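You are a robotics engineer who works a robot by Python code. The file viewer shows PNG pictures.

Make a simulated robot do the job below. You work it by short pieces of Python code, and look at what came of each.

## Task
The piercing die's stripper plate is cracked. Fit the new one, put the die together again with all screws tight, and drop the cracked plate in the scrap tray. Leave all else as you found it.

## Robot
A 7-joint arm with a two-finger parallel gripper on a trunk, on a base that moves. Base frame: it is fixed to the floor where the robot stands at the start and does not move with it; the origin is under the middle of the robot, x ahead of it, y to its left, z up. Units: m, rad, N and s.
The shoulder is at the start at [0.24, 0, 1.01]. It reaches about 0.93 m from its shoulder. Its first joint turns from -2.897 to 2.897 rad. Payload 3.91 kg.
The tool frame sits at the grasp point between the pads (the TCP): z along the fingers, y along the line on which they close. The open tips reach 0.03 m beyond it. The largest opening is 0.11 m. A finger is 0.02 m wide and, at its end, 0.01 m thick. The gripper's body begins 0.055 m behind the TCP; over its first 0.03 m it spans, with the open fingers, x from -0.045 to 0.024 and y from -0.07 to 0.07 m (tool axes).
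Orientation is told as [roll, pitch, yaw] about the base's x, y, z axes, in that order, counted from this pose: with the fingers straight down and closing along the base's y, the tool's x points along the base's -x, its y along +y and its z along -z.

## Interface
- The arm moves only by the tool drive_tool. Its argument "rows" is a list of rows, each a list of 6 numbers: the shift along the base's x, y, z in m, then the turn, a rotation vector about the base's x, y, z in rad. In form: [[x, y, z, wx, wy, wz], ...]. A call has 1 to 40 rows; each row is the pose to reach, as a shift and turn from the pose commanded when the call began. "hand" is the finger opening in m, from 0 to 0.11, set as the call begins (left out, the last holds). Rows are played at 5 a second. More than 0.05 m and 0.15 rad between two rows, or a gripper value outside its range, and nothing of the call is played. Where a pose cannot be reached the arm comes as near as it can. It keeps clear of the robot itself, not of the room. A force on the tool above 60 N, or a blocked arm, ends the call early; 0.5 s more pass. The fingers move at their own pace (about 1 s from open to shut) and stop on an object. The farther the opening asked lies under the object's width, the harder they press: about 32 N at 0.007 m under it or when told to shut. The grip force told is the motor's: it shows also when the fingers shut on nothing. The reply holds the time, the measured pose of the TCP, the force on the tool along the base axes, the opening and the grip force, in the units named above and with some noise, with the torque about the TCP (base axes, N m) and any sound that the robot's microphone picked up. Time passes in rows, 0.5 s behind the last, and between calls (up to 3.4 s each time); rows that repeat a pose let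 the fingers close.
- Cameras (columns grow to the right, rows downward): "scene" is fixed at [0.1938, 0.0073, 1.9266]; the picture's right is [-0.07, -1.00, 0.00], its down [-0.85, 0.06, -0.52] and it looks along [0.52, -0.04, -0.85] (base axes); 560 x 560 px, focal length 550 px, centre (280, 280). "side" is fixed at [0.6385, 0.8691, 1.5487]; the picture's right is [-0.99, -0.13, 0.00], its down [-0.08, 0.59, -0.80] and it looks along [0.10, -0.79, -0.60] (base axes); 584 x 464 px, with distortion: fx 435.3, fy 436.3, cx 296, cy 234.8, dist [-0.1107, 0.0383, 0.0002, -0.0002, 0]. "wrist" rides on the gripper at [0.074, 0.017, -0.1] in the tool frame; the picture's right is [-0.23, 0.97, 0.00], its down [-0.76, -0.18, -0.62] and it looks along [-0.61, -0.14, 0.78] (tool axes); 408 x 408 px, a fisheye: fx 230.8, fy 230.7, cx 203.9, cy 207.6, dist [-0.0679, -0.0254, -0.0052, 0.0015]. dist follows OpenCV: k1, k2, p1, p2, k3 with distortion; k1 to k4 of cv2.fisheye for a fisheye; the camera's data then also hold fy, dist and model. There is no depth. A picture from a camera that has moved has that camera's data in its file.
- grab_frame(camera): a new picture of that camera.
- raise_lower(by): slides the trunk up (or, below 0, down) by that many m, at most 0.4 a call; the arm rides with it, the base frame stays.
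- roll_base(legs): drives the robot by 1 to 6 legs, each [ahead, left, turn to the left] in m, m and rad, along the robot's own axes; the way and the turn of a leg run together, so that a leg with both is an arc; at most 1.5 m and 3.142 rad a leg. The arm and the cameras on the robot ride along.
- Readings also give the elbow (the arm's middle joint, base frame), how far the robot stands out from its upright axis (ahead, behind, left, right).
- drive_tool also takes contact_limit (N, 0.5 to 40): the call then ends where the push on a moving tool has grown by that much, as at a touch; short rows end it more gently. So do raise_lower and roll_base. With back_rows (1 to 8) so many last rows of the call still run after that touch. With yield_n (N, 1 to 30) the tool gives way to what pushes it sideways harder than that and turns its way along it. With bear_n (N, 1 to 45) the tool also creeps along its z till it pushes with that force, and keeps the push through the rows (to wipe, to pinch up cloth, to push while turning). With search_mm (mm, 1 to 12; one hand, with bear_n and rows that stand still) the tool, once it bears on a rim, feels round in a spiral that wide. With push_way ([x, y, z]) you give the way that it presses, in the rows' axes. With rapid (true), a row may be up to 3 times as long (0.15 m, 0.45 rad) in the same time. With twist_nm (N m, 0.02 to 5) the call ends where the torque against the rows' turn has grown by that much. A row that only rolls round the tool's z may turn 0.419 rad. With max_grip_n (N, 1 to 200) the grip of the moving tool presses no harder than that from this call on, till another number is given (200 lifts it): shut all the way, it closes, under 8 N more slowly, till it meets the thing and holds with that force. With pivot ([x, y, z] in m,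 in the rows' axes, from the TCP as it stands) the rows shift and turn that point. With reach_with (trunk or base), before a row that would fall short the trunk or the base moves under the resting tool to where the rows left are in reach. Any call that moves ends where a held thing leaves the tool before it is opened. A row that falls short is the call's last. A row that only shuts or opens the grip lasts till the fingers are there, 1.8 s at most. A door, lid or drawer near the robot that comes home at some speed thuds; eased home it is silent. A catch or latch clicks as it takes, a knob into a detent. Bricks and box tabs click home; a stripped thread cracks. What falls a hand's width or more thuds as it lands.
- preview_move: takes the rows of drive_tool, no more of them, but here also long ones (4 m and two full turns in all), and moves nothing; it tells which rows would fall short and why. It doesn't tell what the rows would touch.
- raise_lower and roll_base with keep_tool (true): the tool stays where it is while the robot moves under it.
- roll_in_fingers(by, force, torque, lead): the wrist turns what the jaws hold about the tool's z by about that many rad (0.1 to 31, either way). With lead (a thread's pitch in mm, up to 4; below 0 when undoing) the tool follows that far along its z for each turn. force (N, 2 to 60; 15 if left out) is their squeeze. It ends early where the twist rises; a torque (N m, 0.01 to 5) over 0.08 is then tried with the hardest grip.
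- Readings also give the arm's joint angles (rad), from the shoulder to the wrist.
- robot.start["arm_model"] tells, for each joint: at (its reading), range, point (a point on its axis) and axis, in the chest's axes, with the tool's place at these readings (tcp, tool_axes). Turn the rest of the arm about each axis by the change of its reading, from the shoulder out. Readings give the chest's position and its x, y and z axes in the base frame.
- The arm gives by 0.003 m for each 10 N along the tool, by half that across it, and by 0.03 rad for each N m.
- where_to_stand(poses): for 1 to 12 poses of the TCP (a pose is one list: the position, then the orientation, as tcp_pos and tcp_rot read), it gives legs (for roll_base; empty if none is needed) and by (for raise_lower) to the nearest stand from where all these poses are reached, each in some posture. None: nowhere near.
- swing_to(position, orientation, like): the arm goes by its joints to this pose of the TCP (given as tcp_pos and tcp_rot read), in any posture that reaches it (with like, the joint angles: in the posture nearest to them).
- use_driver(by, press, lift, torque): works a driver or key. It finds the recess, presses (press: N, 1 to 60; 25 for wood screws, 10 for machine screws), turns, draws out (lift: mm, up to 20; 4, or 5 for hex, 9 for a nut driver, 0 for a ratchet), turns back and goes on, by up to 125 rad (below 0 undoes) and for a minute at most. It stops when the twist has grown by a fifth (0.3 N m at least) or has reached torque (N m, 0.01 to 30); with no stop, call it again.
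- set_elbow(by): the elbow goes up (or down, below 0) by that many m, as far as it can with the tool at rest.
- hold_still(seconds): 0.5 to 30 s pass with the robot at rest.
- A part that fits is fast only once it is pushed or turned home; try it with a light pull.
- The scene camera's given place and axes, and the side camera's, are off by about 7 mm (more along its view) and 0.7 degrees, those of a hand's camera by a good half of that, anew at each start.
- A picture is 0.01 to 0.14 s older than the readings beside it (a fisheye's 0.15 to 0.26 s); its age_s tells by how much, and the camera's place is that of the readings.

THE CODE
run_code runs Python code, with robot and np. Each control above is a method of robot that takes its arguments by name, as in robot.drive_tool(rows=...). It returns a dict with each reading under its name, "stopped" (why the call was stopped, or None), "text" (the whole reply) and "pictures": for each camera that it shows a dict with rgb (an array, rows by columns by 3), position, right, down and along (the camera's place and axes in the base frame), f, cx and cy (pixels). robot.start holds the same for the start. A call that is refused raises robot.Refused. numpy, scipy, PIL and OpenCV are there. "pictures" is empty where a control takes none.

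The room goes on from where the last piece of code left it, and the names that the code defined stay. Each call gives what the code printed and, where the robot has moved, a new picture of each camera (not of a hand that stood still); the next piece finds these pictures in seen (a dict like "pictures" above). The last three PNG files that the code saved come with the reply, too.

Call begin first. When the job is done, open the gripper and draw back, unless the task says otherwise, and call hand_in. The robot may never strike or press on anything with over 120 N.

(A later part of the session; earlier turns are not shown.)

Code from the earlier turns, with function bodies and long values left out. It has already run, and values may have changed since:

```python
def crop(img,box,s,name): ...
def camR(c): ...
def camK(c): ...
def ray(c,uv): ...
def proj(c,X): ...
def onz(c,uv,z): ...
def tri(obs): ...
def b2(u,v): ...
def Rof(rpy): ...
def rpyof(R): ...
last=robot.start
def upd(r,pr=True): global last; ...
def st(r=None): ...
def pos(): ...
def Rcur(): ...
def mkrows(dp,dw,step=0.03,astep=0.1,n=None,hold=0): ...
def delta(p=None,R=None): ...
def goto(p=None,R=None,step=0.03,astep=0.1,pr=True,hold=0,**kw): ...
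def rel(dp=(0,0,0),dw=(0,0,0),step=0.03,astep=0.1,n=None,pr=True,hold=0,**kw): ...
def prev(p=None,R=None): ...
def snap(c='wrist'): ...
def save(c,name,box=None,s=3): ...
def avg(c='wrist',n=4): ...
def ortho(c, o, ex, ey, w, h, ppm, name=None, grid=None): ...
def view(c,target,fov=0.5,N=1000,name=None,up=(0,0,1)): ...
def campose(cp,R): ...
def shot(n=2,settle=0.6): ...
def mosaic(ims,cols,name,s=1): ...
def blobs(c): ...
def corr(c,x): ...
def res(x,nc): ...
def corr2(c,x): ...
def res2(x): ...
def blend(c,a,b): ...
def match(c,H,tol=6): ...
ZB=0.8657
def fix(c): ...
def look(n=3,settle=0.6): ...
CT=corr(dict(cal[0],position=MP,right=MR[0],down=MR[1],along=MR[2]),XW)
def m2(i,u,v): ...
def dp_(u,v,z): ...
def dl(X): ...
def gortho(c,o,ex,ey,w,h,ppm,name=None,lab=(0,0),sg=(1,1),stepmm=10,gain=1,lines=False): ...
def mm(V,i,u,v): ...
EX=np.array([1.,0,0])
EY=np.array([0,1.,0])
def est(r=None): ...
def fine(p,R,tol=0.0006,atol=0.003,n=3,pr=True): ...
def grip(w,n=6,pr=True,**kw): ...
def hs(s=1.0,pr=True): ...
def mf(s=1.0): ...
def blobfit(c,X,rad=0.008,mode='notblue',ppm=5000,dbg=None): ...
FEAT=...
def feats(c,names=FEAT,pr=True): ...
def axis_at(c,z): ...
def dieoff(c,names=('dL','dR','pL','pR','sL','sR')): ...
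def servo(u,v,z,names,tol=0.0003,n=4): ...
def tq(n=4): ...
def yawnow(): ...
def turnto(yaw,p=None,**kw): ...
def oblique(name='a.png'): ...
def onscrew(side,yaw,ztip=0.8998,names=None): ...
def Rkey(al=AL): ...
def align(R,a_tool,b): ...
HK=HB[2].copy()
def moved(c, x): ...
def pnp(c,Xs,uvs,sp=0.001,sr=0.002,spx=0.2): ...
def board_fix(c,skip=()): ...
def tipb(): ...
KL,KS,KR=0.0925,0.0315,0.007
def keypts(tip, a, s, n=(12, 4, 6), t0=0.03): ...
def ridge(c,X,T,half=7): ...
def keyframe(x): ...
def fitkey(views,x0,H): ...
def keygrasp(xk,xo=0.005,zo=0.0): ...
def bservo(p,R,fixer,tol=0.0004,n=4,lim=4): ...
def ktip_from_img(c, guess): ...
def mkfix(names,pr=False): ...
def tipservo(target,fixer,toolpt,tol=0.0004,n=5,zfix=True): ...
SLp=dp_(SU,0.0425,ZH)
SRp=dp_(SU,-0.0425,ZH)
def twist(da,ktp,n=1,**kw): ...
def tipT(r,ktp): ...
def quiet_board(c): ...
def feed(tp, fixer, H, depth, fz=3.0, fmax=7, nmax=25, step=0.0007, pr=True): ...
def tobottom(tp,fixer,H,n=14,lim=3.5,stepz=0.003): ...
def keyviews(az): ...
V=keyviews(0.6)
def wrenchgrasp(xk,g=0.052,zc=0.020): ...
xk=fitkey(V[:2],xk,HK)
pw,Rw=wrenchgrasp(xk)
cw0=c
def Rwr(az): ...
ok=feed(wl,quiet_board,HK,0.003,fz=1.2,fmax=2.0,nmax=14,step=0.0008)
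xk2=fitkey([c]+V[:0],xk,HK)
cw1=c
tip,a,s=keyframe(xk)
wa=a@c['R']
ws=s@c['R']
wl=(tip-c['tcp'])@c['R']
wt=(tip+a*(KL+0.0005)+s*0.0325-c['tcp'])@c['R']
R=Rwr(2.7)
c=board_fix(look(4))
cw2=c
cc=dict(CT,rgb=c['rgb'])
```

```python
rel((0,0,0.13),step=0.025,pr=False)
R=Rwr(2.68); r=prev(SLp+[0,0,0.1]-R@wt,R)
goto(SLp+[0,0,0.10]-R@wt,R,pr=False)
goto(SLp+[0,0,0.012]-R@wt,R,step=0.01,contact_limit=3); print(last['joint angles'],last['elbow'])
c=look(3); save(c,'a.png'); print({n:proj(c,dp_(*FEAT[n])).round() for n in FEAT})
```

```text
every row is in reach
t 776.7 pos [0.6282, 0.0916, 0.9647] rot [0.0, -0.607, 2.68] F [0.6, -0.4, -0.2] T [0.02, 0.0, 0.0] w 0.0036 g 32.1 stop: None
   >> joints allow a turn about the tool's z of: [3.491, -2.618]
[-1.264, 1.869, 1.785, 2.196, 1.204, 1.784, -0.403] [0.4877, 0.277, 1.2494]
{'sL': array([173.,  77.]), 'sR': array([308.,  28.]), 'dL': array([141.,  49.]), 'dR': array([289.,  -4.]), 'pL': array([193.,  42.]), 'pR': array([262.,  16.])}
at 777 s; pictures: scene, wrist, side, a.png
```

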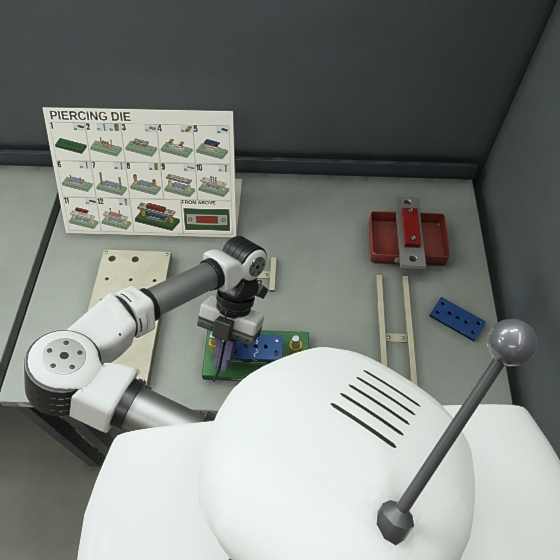

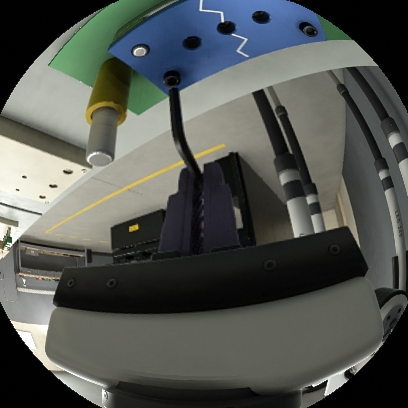

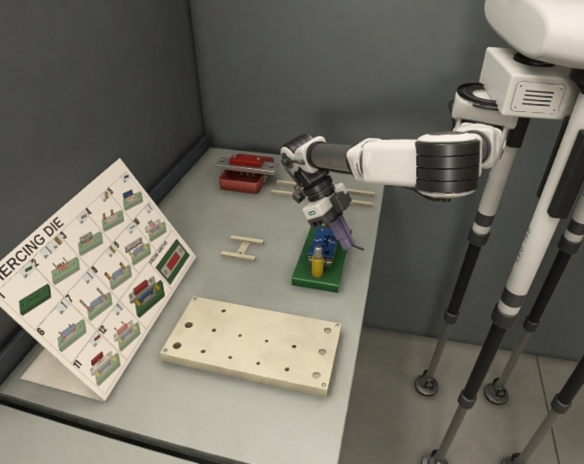

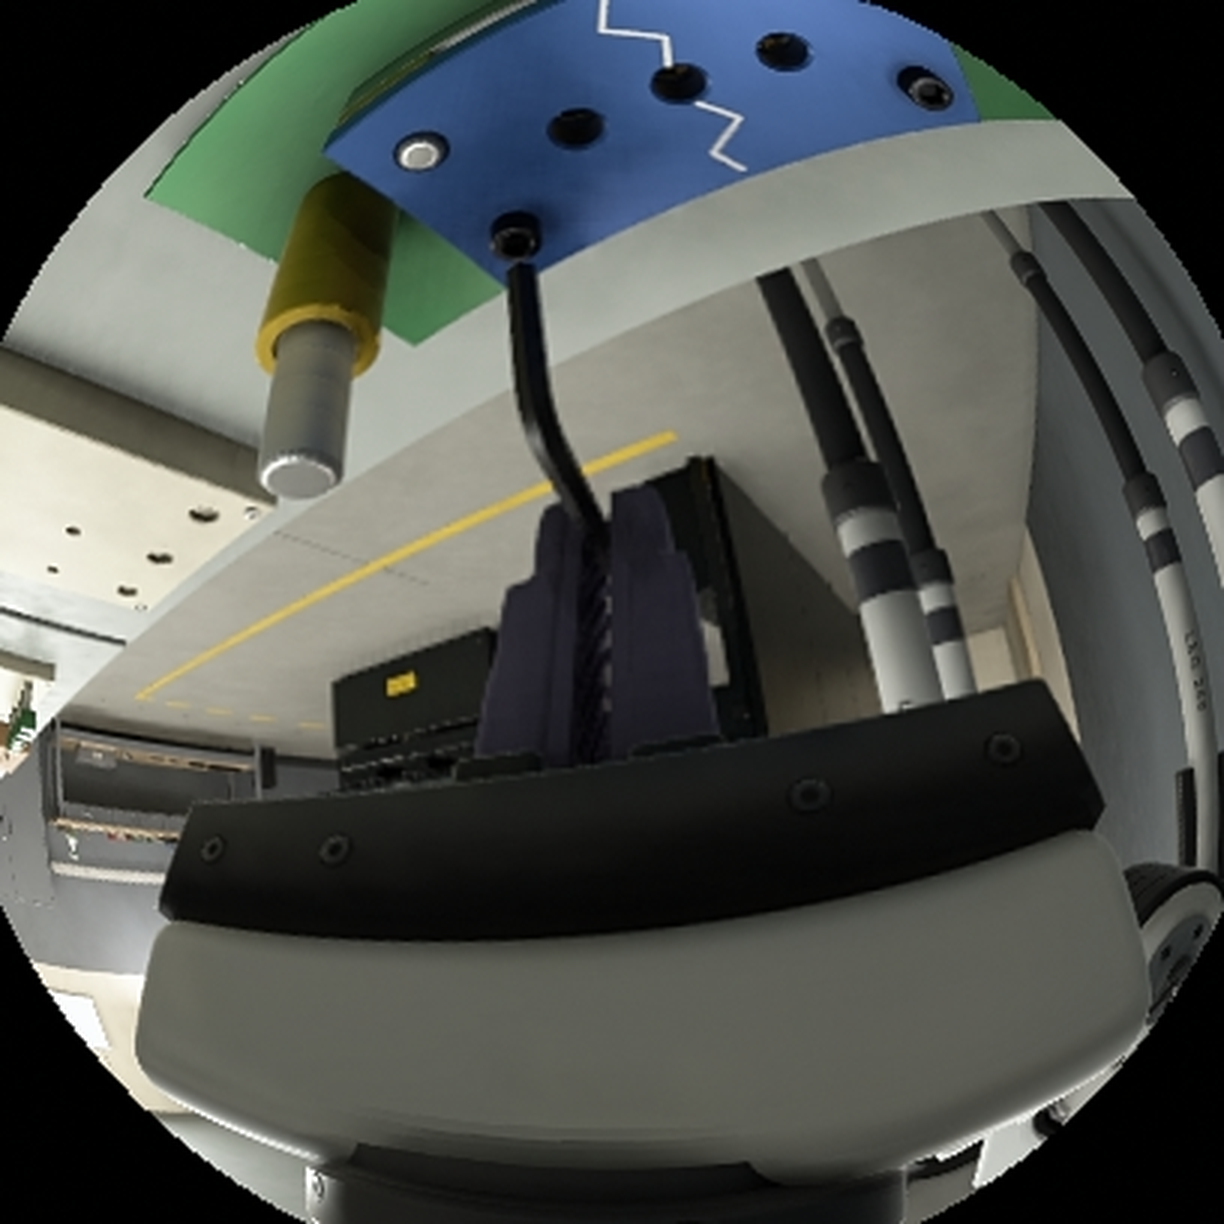

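```python
fxW=mkfix(('dL','pL','pR','sR'),False)
c=mkfix(('dL','pL','pR','sR','sL'),True)(look(6))
def headview(c,P,gain=2.2): 
    im=ortho(c,P,EX,-EY,0.014,0.014,40000); im=np.clip(255*(im/255.)**(1/gain)*1.3,0,255).astype(np.uint8)
    im=im.copy(); im[278:282,::6]=(255,0,255); im[::6,278:282]=(255,0,255); return im
mosaic([headview(c,SLp),headview(c,SRp)],2,'a.png')
print(feats(c,('dL','pL','pR','sR','sL')))
c=tipservo(SLp+[0,0,0.002],fxW,wt,tol=0.00035,n=7); save(c,'b.png',(150,60,200,120),14)
```

```text
die corr [-0.2 -0.5 -0.5  0.2 -0.1 -0.2] e 0.68
dL [-0.01 -0.08] d9.1 | pL [0.34 0.13] d9.0 | pR [0.21 0.3 ] d9.2 | sR [-0.32 -0.1 ] d11.6 | sL [-0.33  0.1 ] d11.6 | 
{'dL': array([-0.0076, -0.0772]), 'pL': array([0.342 , 0.1266]), 'pR': array([0.2137, 0.2987]), 'sR': array([-0.3161, -0.1014]), 'sL': array([-0.3336,  0.1035])}
  tip err [-1.46  2.02 -9.08] [0.0, -0.607, 2.68]
  tip err [-0.58  0.42 -2.96] [0.0, -0.607, 2.68]
  tip err [ 0.75  0.44 -0.45] [0.001, -0.605, 2.683]
die corr [-0.2 -0.2 -0.4  0.5 -0.1 -0. ] e 0.72
  tip err [-0.51 -0.43  0.23] [0.0, -0.604, 2.683]
  tip err [ 0.73  0.43 -0.64] [-0.002, -0.607, 2.685]
  tip err [-0.4  -0.48  0.34] [-0.001, -0.606, 2.683]
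  tip err [0.87 0.43 0.68] [0.001, -0.606, 2.684]
at 785 s; pictures: scene, wrist, side, a.png, b.png
```

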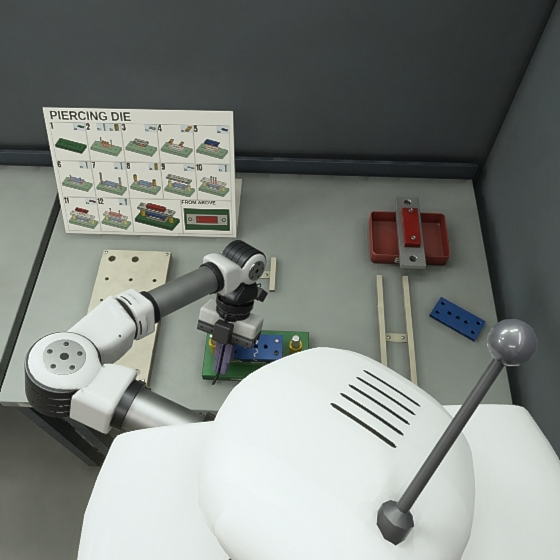

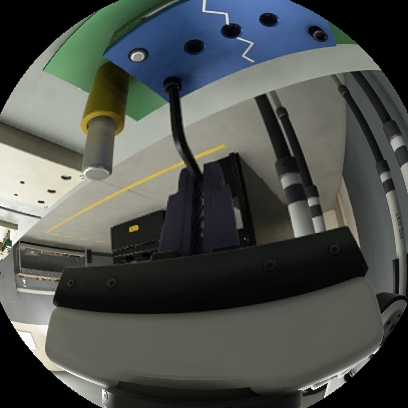

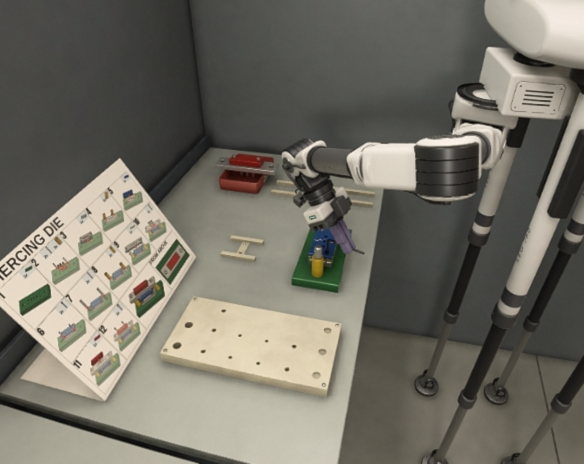

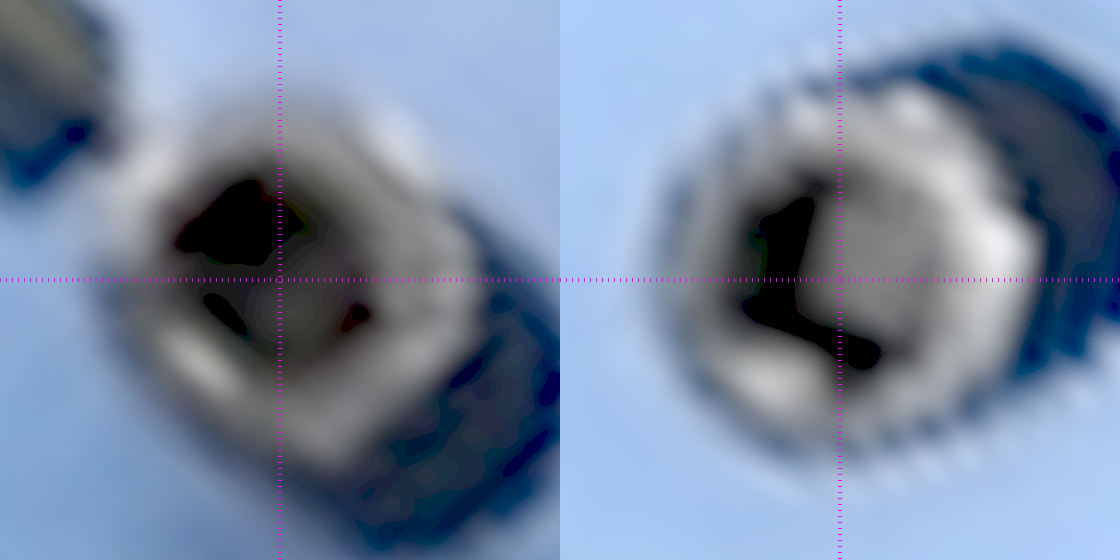

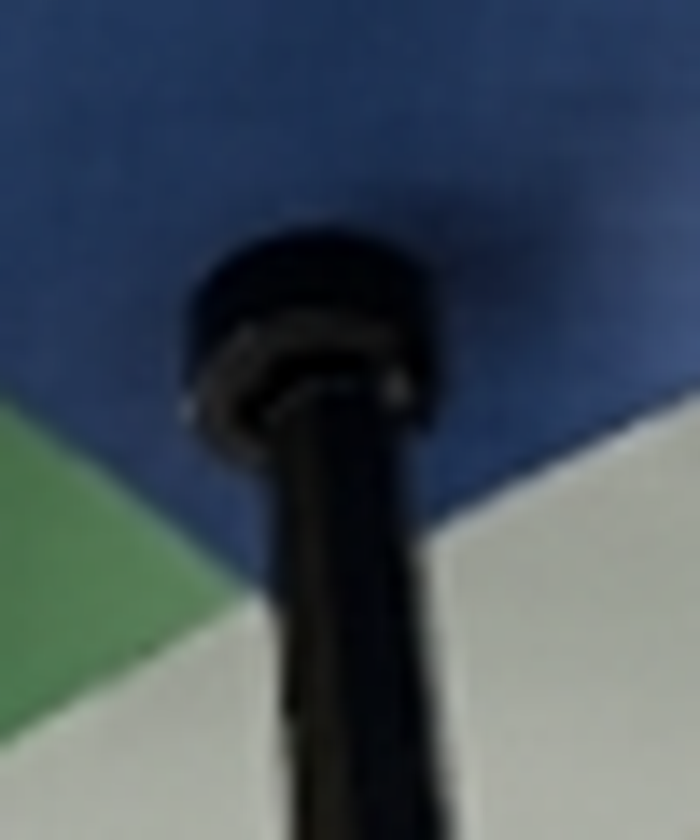

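```python
rel((0.0004,0.0002,0),pr=False)
ok=feed(wt,fxW,SLp,0.0025,fz=2.0,fmax=3.5,nmax=12,step=0.0007); print(ok)
c=look(3); save(c,'b.png',(150,60,200,120),14)
```

```text
[ 0.35 -0.53  1.47] [-0.   0.4 -0.1]
    [ 0.28 -0.09  1.04] [ 0.3  0.2 -0.2]
    [ 0.21  0.01 -0.03] [ 0.2 -0.2  0.4]
    [ 0.19  0.02 -0.04] [-0.   0.  -0.2]
    [ 0.49  0.   -0.43] [-0.5  0.5  0.9]
    [ 0.49  0.01 -0.42] [-0.2 -0.1  0.1]
    [ 0.06 -0.09 -0.93] [-1.4  0.4  2.3]
die corr [ 0.1 -0.  -0.3  0.5 -0.2 -0.1] e 0.71
    [-0.18  0.06 -1.21] [-1.5  0.5  2.9]
    [-0.31  0.08 -1.25] [-2.   0.4  3. ]
    [-0.28  0.07 -1.72] [-1.   0.4  0.8]
    [-0.26  0.42 -2.21] [-0.2 -1.4  1.8]
die corr [-0.3 -0.3 -0.3  0.6 -0.2  0.1] e 0.74
    [-0.04  0.35 -2.58] [-0.9 -0.7  2. ]
True
at 798 s; pictures: scene, wrist, side, b.png
```

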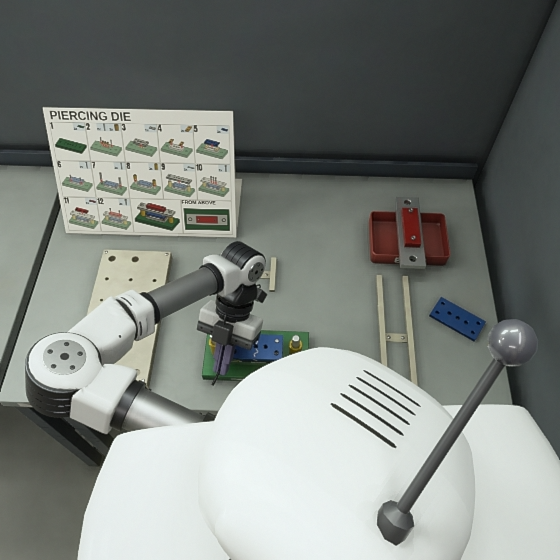

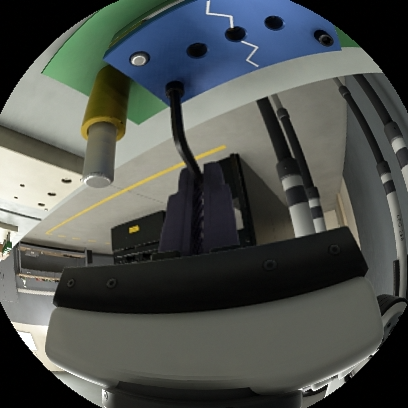

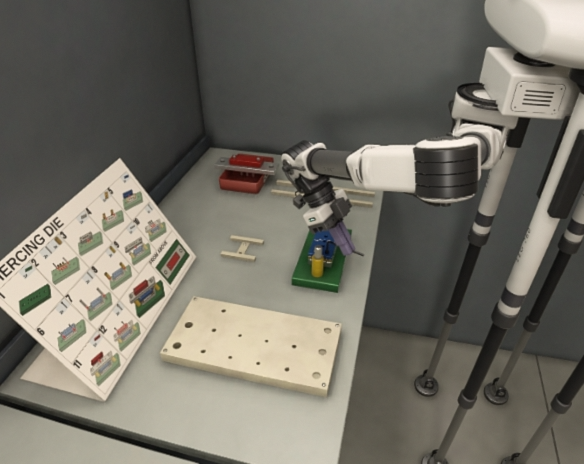

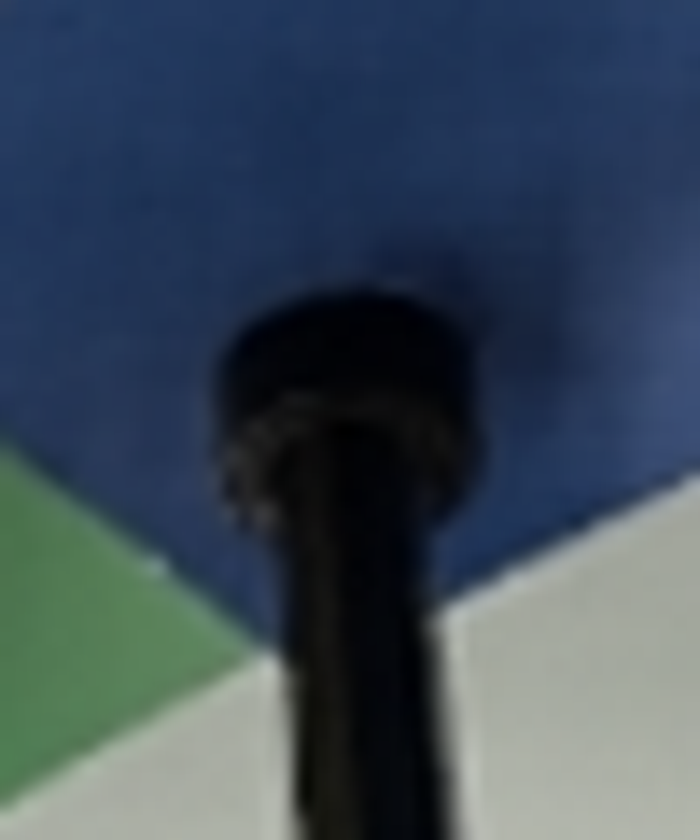

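```python
def g2(c,box,g=2.0): return np.clip(255*(c['rgb'][box[1]:box[3],box[0]:box[2]]/255.)**(1/g),0,255).astype(np.uint8)
B=(155,70,215,185)
mosaic([g2(cw2,B),g2(c,B)],2,'a.png',10)
```

```text
at 798 s; pictures: a.png
```

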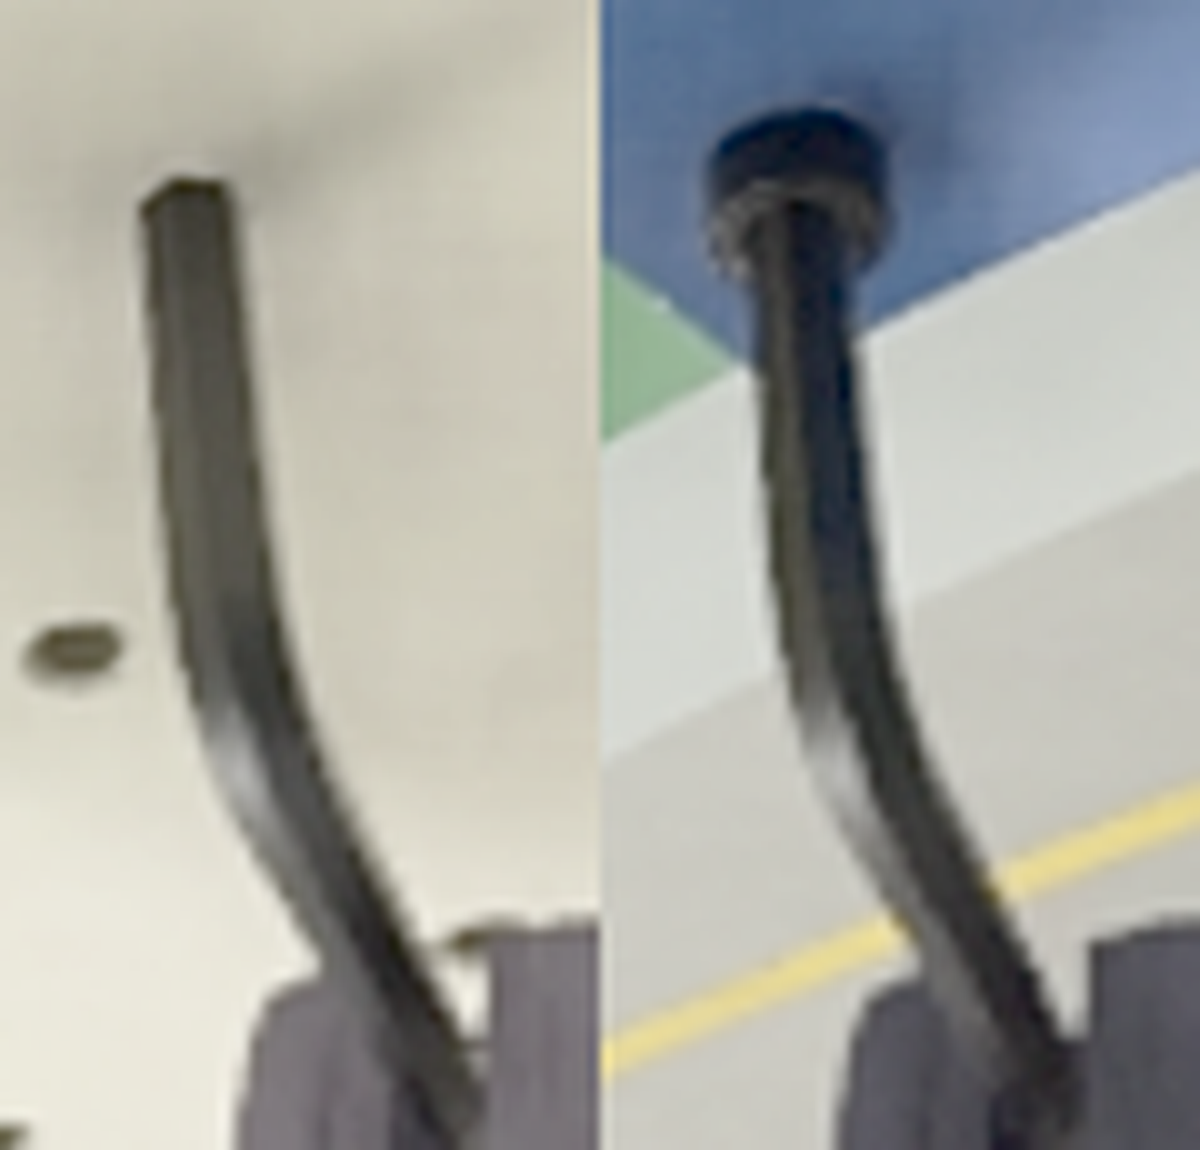

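```python
ok=feed(wt,fxW,SLp,0.0045,fz=2.5,fmax=4,nmax=4,step=0.0006)
def snd(r): return [l for l in r['text'].split('\n') if 'sound' in l.lower() or 'heard' in l.lower()]
def wstep(da,n=1):
    r=twist(da,wt,n=n); T=tipT(r,wt)
    print('yaw %.3f'%(r['tcp_rot'][2]%(2*np.pi)),'Ttip',np.round(T,2),'F',r['contact_force'],'w',r['width'],r['stopped'] or '',snd(r) or '')
    return r,T
for i in range(10):
    r,T=wstep(0.025)
    if abs(T[2])>1.3 or r['stopped']: break
c=look(3); print(feats(c,('dL','pL','pR','sR'))); mosaic([g2(cw2,B),g2(c,B)],2,'a.png',8)
```

```text
die corr [-0.3 -0.4 -0.3  0.6 -0.1  0. ] e 0.78
    [ 0.01  0.33 -2.75] [-0.4 -0.6  1. ]
die corr [-0.2 -0.3 -0.6  0.6 -0.1  0. ] e 0.79
    [-0.01  0.29 -3.1 ] [-0.7 -0.3  2. ]
    [-0.21  0.36 -3.6 ] [-0.6  0.3  2.9]
    [-0.25  0.32 -3.65] [-0.7  0.4  3.3]
yaw 2.703 Ttip [ 0.01  0.1  -0.11] F [-0.2, 2.2, 5.7] w 0.0036  
yaw 2.721 Ttip [ 0.01  0.18 -0.38] F [-0.5, 1.7, 6.4] w 0.004  
yaw 2.745 Ttip [-0.1   0.38 -0.72] F [2.8, 5.2, 5.5] w 0.004  
yaw 2.761 Ttip [ 0.05  0.31 -0.65] F [2.2, 2.8, 3.3] w 0.0039  
yaw 2.785 Ttip [ 0.07  0.36 -0.65] F [1.3, 2.7, 6.4] w 0.0039  
yaw 2.817 Ttip [ 0.    0.25 -0.57] F [0.5, 2.9, 6.5] w 0.004  
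yaw 2.839 Ttip [ 0.05  0.22 -0.5 ] F [0.6, 1.8, 3.8] w 0.004  
yaw 2.867 Ttip [-0.06  0.2  -0.49] F [0.4, 2.2, 5.6] w 0.004  
yaw 2.889 Ttip [ 0.03  0.25 -0.38] F [1.1, 1.7, 2.5] w 0.004  
yaw 2.907 Ttip [ 0.04  0.35 -0.74] F [2.2, 2.6, 6.9] w 0.004  
dL [-0.56  0.91] d9.1 | pL [-0.34  1.  ] d9.2 | pR [-0.44  0.63] d9.2 | sR [-0.98 -0.11] d12.1 | 
{'dL': array([-0.555 ,  0.9109]), 'pL': array([-0.3411,  1.0004]), 'pR': array([-0.4396,  0.6258]), 'sR': array([-0.9827, -0.1116])}
at 807 s; pictures: scene, wrist, side, a.png
```

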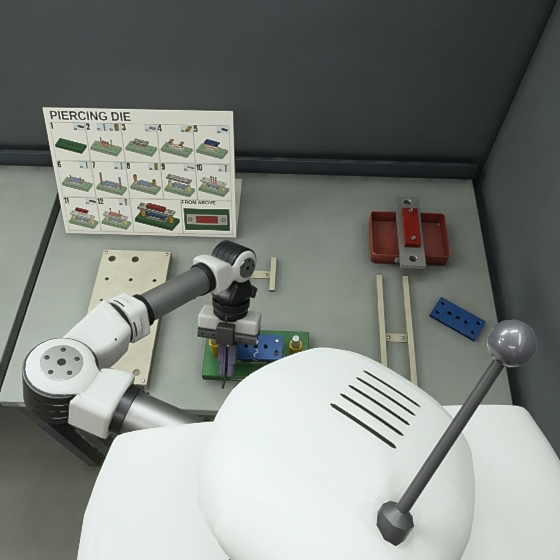

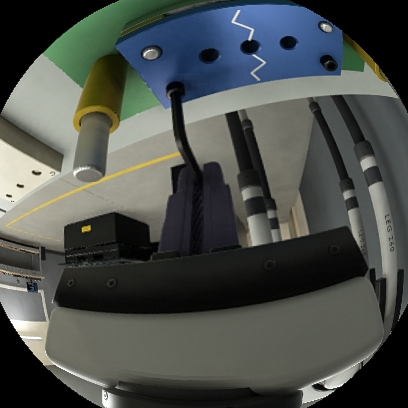

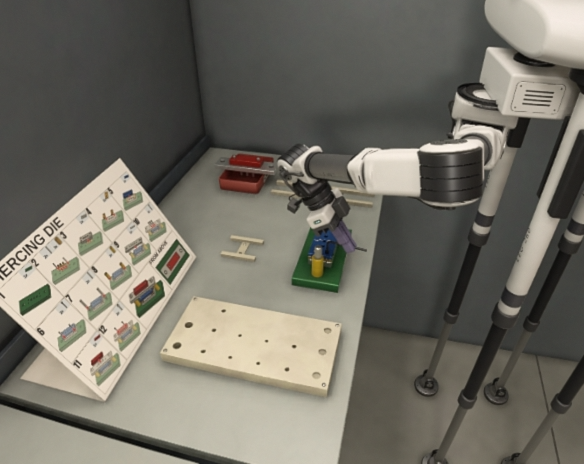

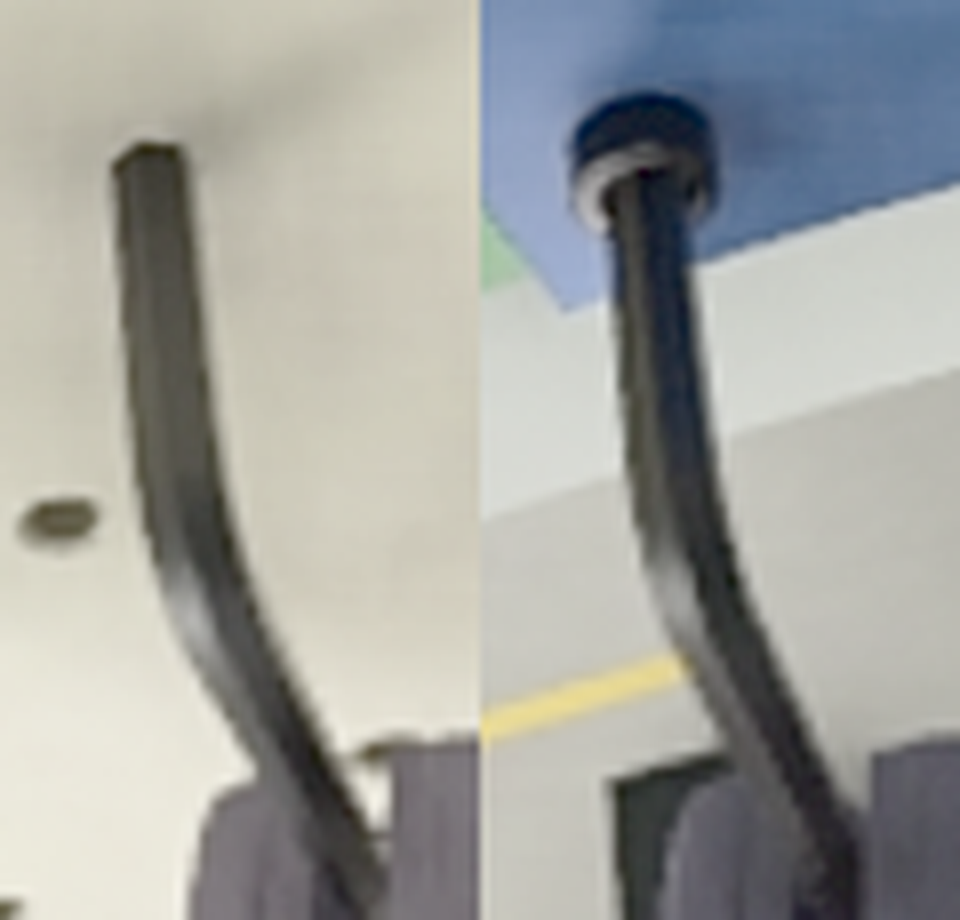

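```python
for i in range(16):
    r,T=wstep(0.05,2)
    if abs(T[2])>1.3 or r['stopped']: break
    if r['contact_force'][2]>5: rel((0,0,0.0004),pr=False)
c=look(3); print(feats(c,('dL','pL','pR','sR'))); mosaic([g2(cw2,B),g2(c,B)],2,'a.png',8)
```

```text
yaw 2.960 Ttip [-0.03  0.32 -0.67] F [2.4, 2.8, 3.1] w 0.0039  
yaw 3.008 Ttip [-0.1   0.31 -0.75] F [2.9, 4.7, 3.1] w 0.0039  
yaw 3.060 Ttip [-0.04  0.32 -0.71] F [2.7, 3.5, 3.1] w 0.0039  
yaw 3.110 Ttip [-0.06  0.37 -0.72] F [3.5, 3.6, 3.2] w 0.0039  
yaw 3.162 Ttip [-0.15  0.32 -0.8 ] F [3.0, 5.7, 3.4] w 0.0039  
yaw 3.210 Ttip [-0.2   0.11 -0.37] F [-1.5, 3.8, 6.9] w 0.0036  
yaw 3.262 Ttip [-0.16  0.24 -0.63] F [1.2, 3.6, 3.3] w 0.0036  
yaw 3.306 Ttip [-0.11  0.27 -0.66] F [1.6, 3.5, 3.6] w 0.0036  
yaw 3.358 Ttip [-0.1   0.21 -0.62] F [0.6, 3.3, 3.4] w 0.0036  
yaw 3.420 Ttip [-0.23  0.2  -0.69] F [0.3, 5.6, 3.4] w 0.0036  
yaw 3.457 Ttip [-0.21  0.23 -0.59] F [2.3, 3.9, 3.2] w 0.0036  
yaw 3.512 Ttip [-0.15  0.16 -0.51] F [1.3, 3.2, 2.2] w 0.0036  
yaw 3.561 Ttip [-0.08  0.15 -0.39] F [1.0, 2.2, 2.9] w 0.0036  
yaw 3.619 Ttip [-0.03  0.18 -0.31] F [1.6, 1.6, 2.3] w 0.0036  
yaw 3.665 Ttip [-0.01  0.06 -0.29] F [1.7, 1.4, 0.4] w 0.0036  
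yaw 3.707 Ttip [-0.12  0.23 -0.5 ] F [0.7, 1.4, 2.6] w 0.0036  
dL [-0.21  0.16] d9.1 | pL [0.12 0.17] d9.1 | pR [0.27 0.14] d8.8 | sR [-0.01 -0.49] d12.1 | 
{'dL': array([-0.2061,  0.1632]), 'pL': array([0.1171, 0.1666]), 'pR': array([0.2743, 0.1353]), 'sR': array([-0.0093, -0.4929])}
at 819 s; pictures: scene, wrist, side, a.png
```

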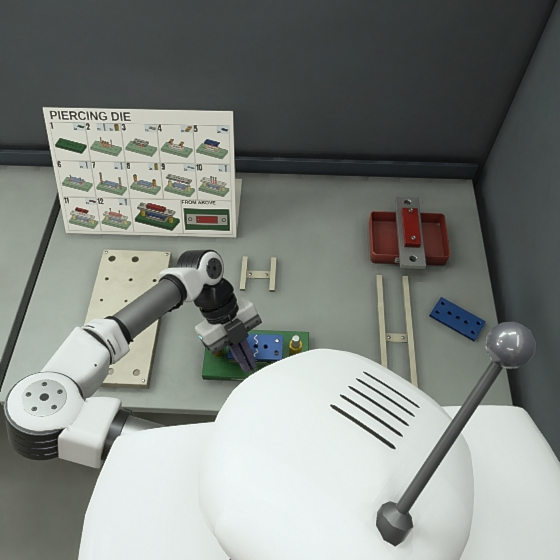

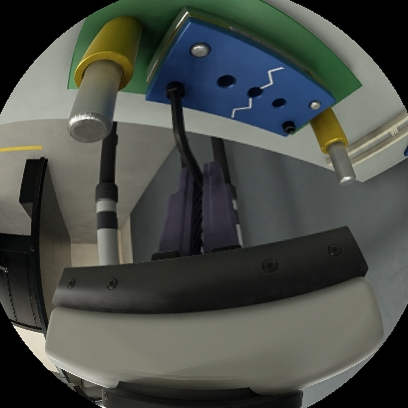

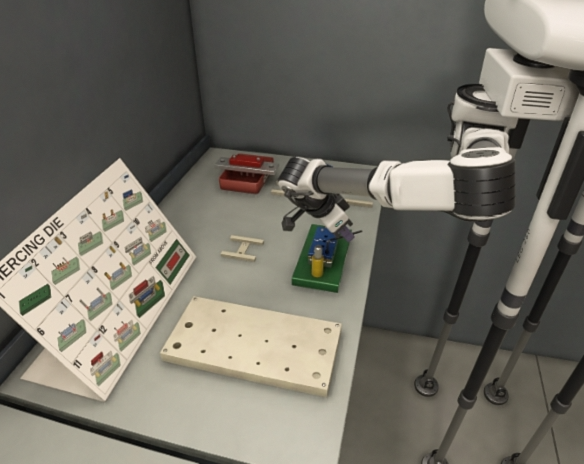

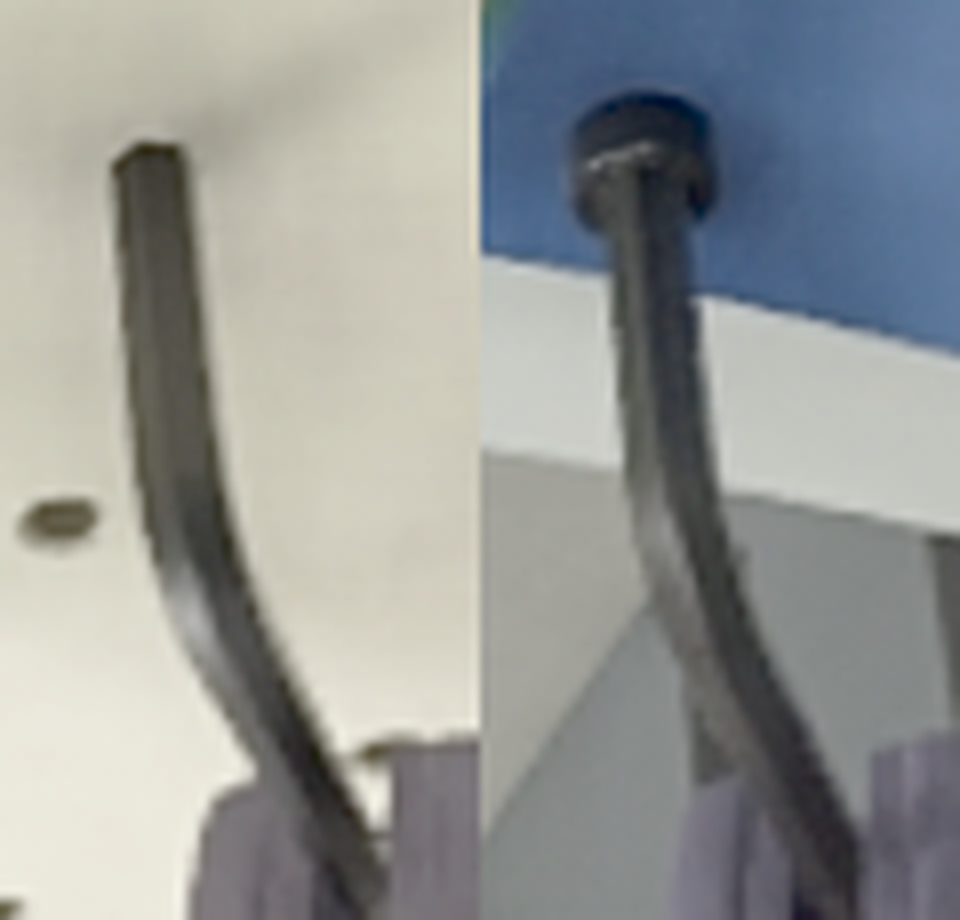

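```python
for i in range(14):
    r,T=wstep(0.08,2)
    if abs(T[2])>1.3 or r['stopped'] or 'short' in r['text'] or last['joint angles'][6]<-2.8: break
    if r['contact_force'][2]>5: rel((0,0,0.0004),pr=False)
print(last['joint angles'])
c=look(3); mosaic([g2(cw2,B),g2(c,B)],2,'a.png',8)
```

```text
yaw 3.788 Ttip [-0.05  0.16 -0.41] F [-0.6, -0.4, 3.8] w 0.0036  
yaw 3.872 Ttip [-0.13  0.14 -0.47] F [-1.4, 0.8, 3.6] w 0.0036  
yaw 3.954 Ttip [-0.17  0.16 -0.48] F [1.8, 2.7, 2.9] w 0.0036  
yaw 4.038 Ttip [-0.09  0.23 -0.31] F [2.9, 0.0, 3.1] w 0.0036  
yaw 4.107 Ttip [-0.14  0.19 -0.41] F [2.3, -0.3, 6.4] w 0.0036  
yaw 4.186 Ttip [-0.11  0.19 -0.38] F [2.3, -0.5, 3.5] w 0.004  
yaw 4.267 Ttip [-0.15  0.18 -0.31] F [3.2, 1.3, 1.6] w 0.0039  
yaw 4.352 Ttip [-0.16  0.11 -0.22] F [2.5, -0.7, 3.3] w 0.0039  
yaw 4.432 Ttip [-0.11  0.13 -0.15] F [2.7, -0.1, 3.3] w 0.0039  
yaw 4.513 Ttip [-0.09  0.07 -0.29] F [0.9, -0.3, 0.6] w 0.0039  
yaw 4.590 Ttip [-0.07  0.02 -0.17] F [1.4, -2.6, 3.6] w 0.0039  
yaw 4.676 Ttip [-0.06  0.03 -0.13] F [2.1, -1.5, 3.6] w 0.0039  
yaw 4.750 Ttip [-0.04  0.05 -0.23] F [2.4, -1.1, 3.5] w 0.0039  
yaw 4.834 Ttip [-0.12  0.06 -0.17] F [3.5, -1.7, 5.3] w 0.0039  
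[-1.641, 1.93, 1.852, 2.302, 0.838, 0.806, -1.908]
at 831 s; pictures: scene, wrist, side, a.png
```

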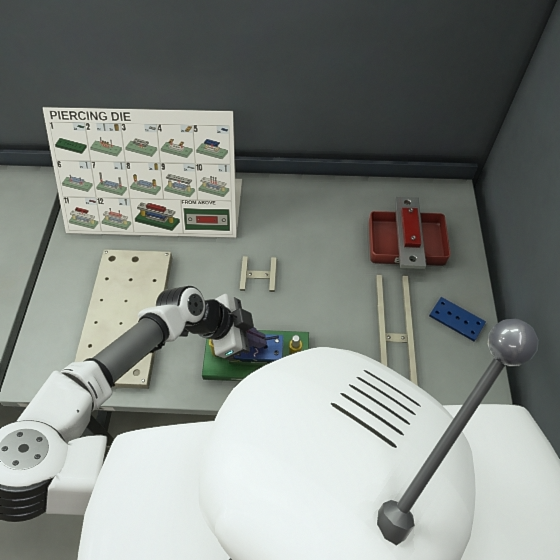

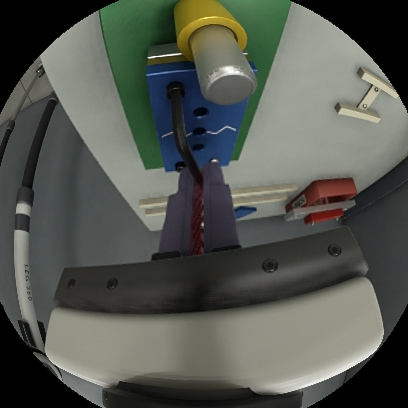

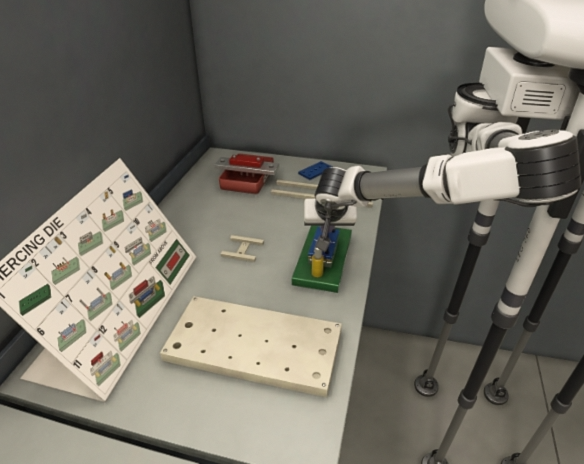

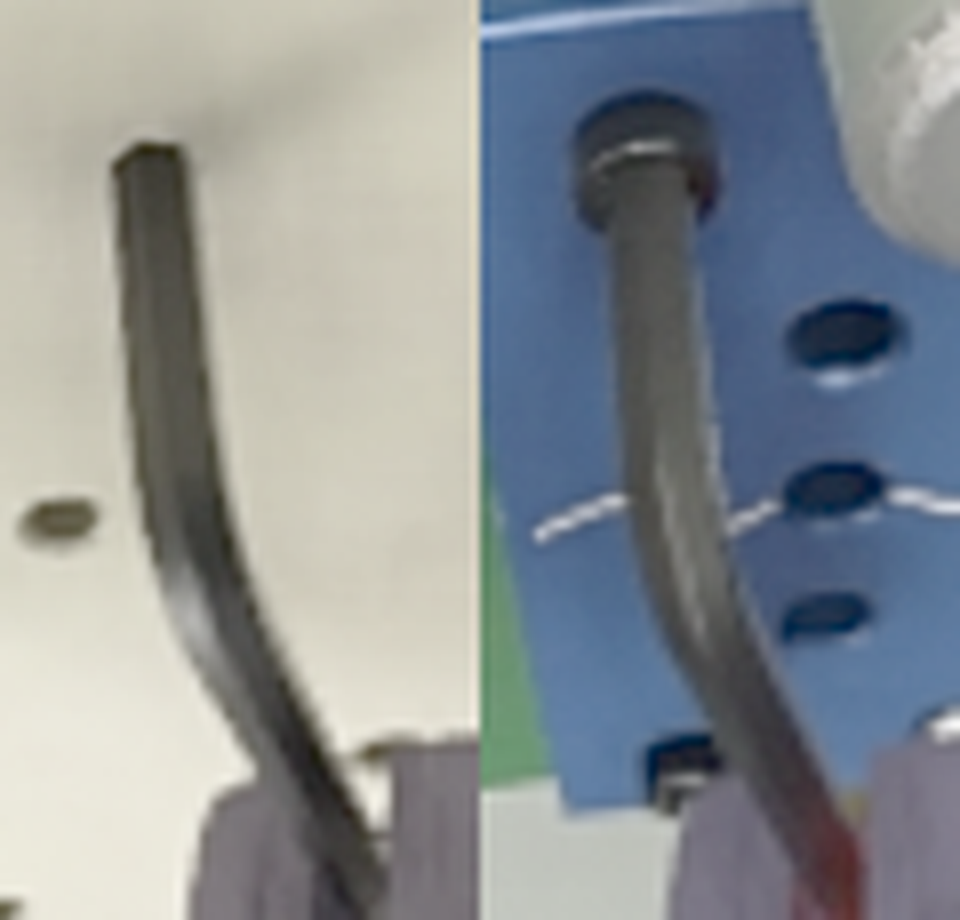

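```python
for i in range(11):
    r,T=wstep(0.08,2)
    if abs(T[2])>1.3 or r['stopped'] or 'short' in r['text'] or last['joint angles'][6]<-2.8: break
    if r['contact_force'][2]>4: rel((0,0,0.0004),pr=False)
print(last['joint angles'],last['elbow'])
```

```text
yaw 4.912 Ttip [ 0.    0.12 -0.16] F [4.6, -0.4, 3.1] w 0.0039  
yaw 4.995 Ttip [ 0.03  0.03 -0.08] F [2.0, -2.0, 0.9] w 0.0039  
yaw 5.079 Ttip [ 0.02  0.15 -0.07] F [4.6, -0.5, -0.1] w 0.0039  
yaw 5.156 Ttip [ 0.01  0.11 -0.07] F [4.0, -1.4, 2.5] w 0.0039  
yaw 5.231 Ttip [-0.08  0.05 -0.13] F [4.7, -1.8, 2.8] w 0.0039  
yaw 5.314 Ttip [ 0.    0.08 -0.06] F [4.0, -1.5, 0.3] w 0.0039  
yaw 5.398 Ttip [-0.02 -0.04 -0.04] F [3.8, -2.1, 1.0] w 0.0039  
yaw 5.482 Ttip [ 0.03  0.01 -0.09] F [2.2, -0.5, -1.1] w 0.0039  
[-1.726, 1.965, 1.84, 2.447, 1.319, 0.503, -2.852] [0.3316, 0.2996, 1.2809]
at 838 s; pictures: scene, wrist, side
```

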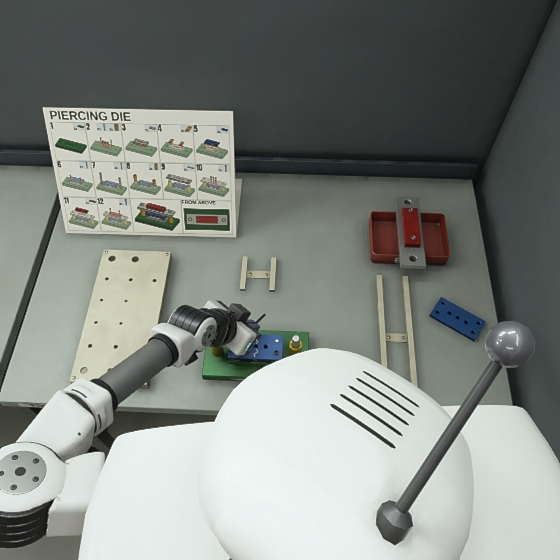

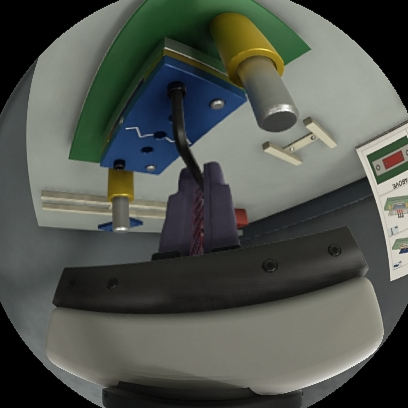

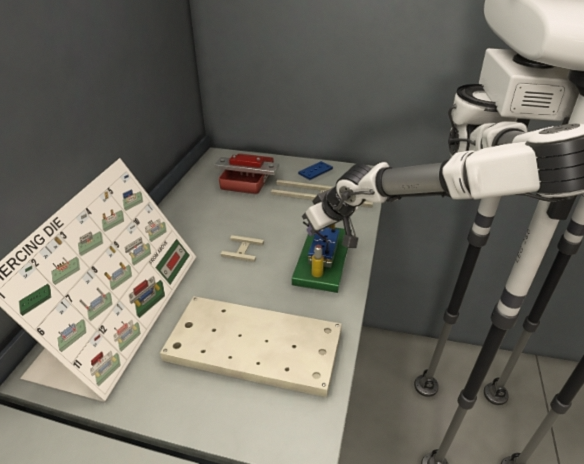

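```python
f=mf(); rel([f[0]*0.00015,f[1]*0.00015,0],pr=False); print(mf())
rel((0,0,0.008),step=0.001,contact_limit=6)
rel((0,0,0.07),step=0.01,contact_limit=4,pr=False)
def wswing(az_to,P,step=0.12):
    # move the short tip to P while swinging the long leg to az_to (unwrapped), tool kept slanted
    az=yawnow(); n=int(max(1,np.ceil(abs(az_to-az)/0.6))); t0=pos()+Rcur()@wt
    for i in range(1,n+1):
        R=Rwr(az+(az_to-az)*i/n); goto(t0+(P-t0)*i/n-R@wt,R,astep=step,pr=False)
        if 'short' in last['text']: st(); break
def yawnow():
    y=last['tcp_rot'][2]%(2*np.pi); q7=last['joint angles'][6]
    return y-2*np.pi if (y>4.5 and q7>0) else (y+2*np.pi if (y<1 and q7<-1) else y)
wswing(1.3,SRp+[0,0,0.075]); print(last['joint angles'])
R=Rwr(1.3); goto(SRp+[0,0,0.013]-R@wt,R,step=0.01,contact_limit=3)
c=look(6); save(c,'b.png'); print({n:proj(c,dp_(*FEAT[n])).round() for n in FEAT})
save(headview(c,SRp),'a.png',s=1)
```

```text
[ 2.43 -1.09  0.  ]
t 841.9 pos [0.69, 0.0445, 0.9575] rot [0.001, -0.606, -0.802] F [-1.0, -0.2, 0.2] T [0.01, -0.03, 0.02] w 0.0038 g 31.6 stop: None
   >> joints allow a turn about the tool's z of: [5.934, 0.0]
[-1.147, 1.93, 1.525, 2.515, 1.606, 1.845, 0.497]
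t 858.5 pos [0.6631, 0.0329, 0.9681] rot [0.0, -0.606, 1.302] F [0.0, 0.4, 0.9] T [0.01, 0.03, -0.01] w 0.0038 g 31.8 stop: None
   >> joints allow a turn about the tool's z of: [2.618, -3.491]
{'sL': array([214., 140.]), 'sR': array([169.,  71.]), 'dL': array([184., 148.]), 'dR': array([128.,  88.]), 'pL': array([188., 129.]), 'pR': array([165.,  99.])}
at 859 s; pictures: scene, wrist, side, b.png, a.png
```

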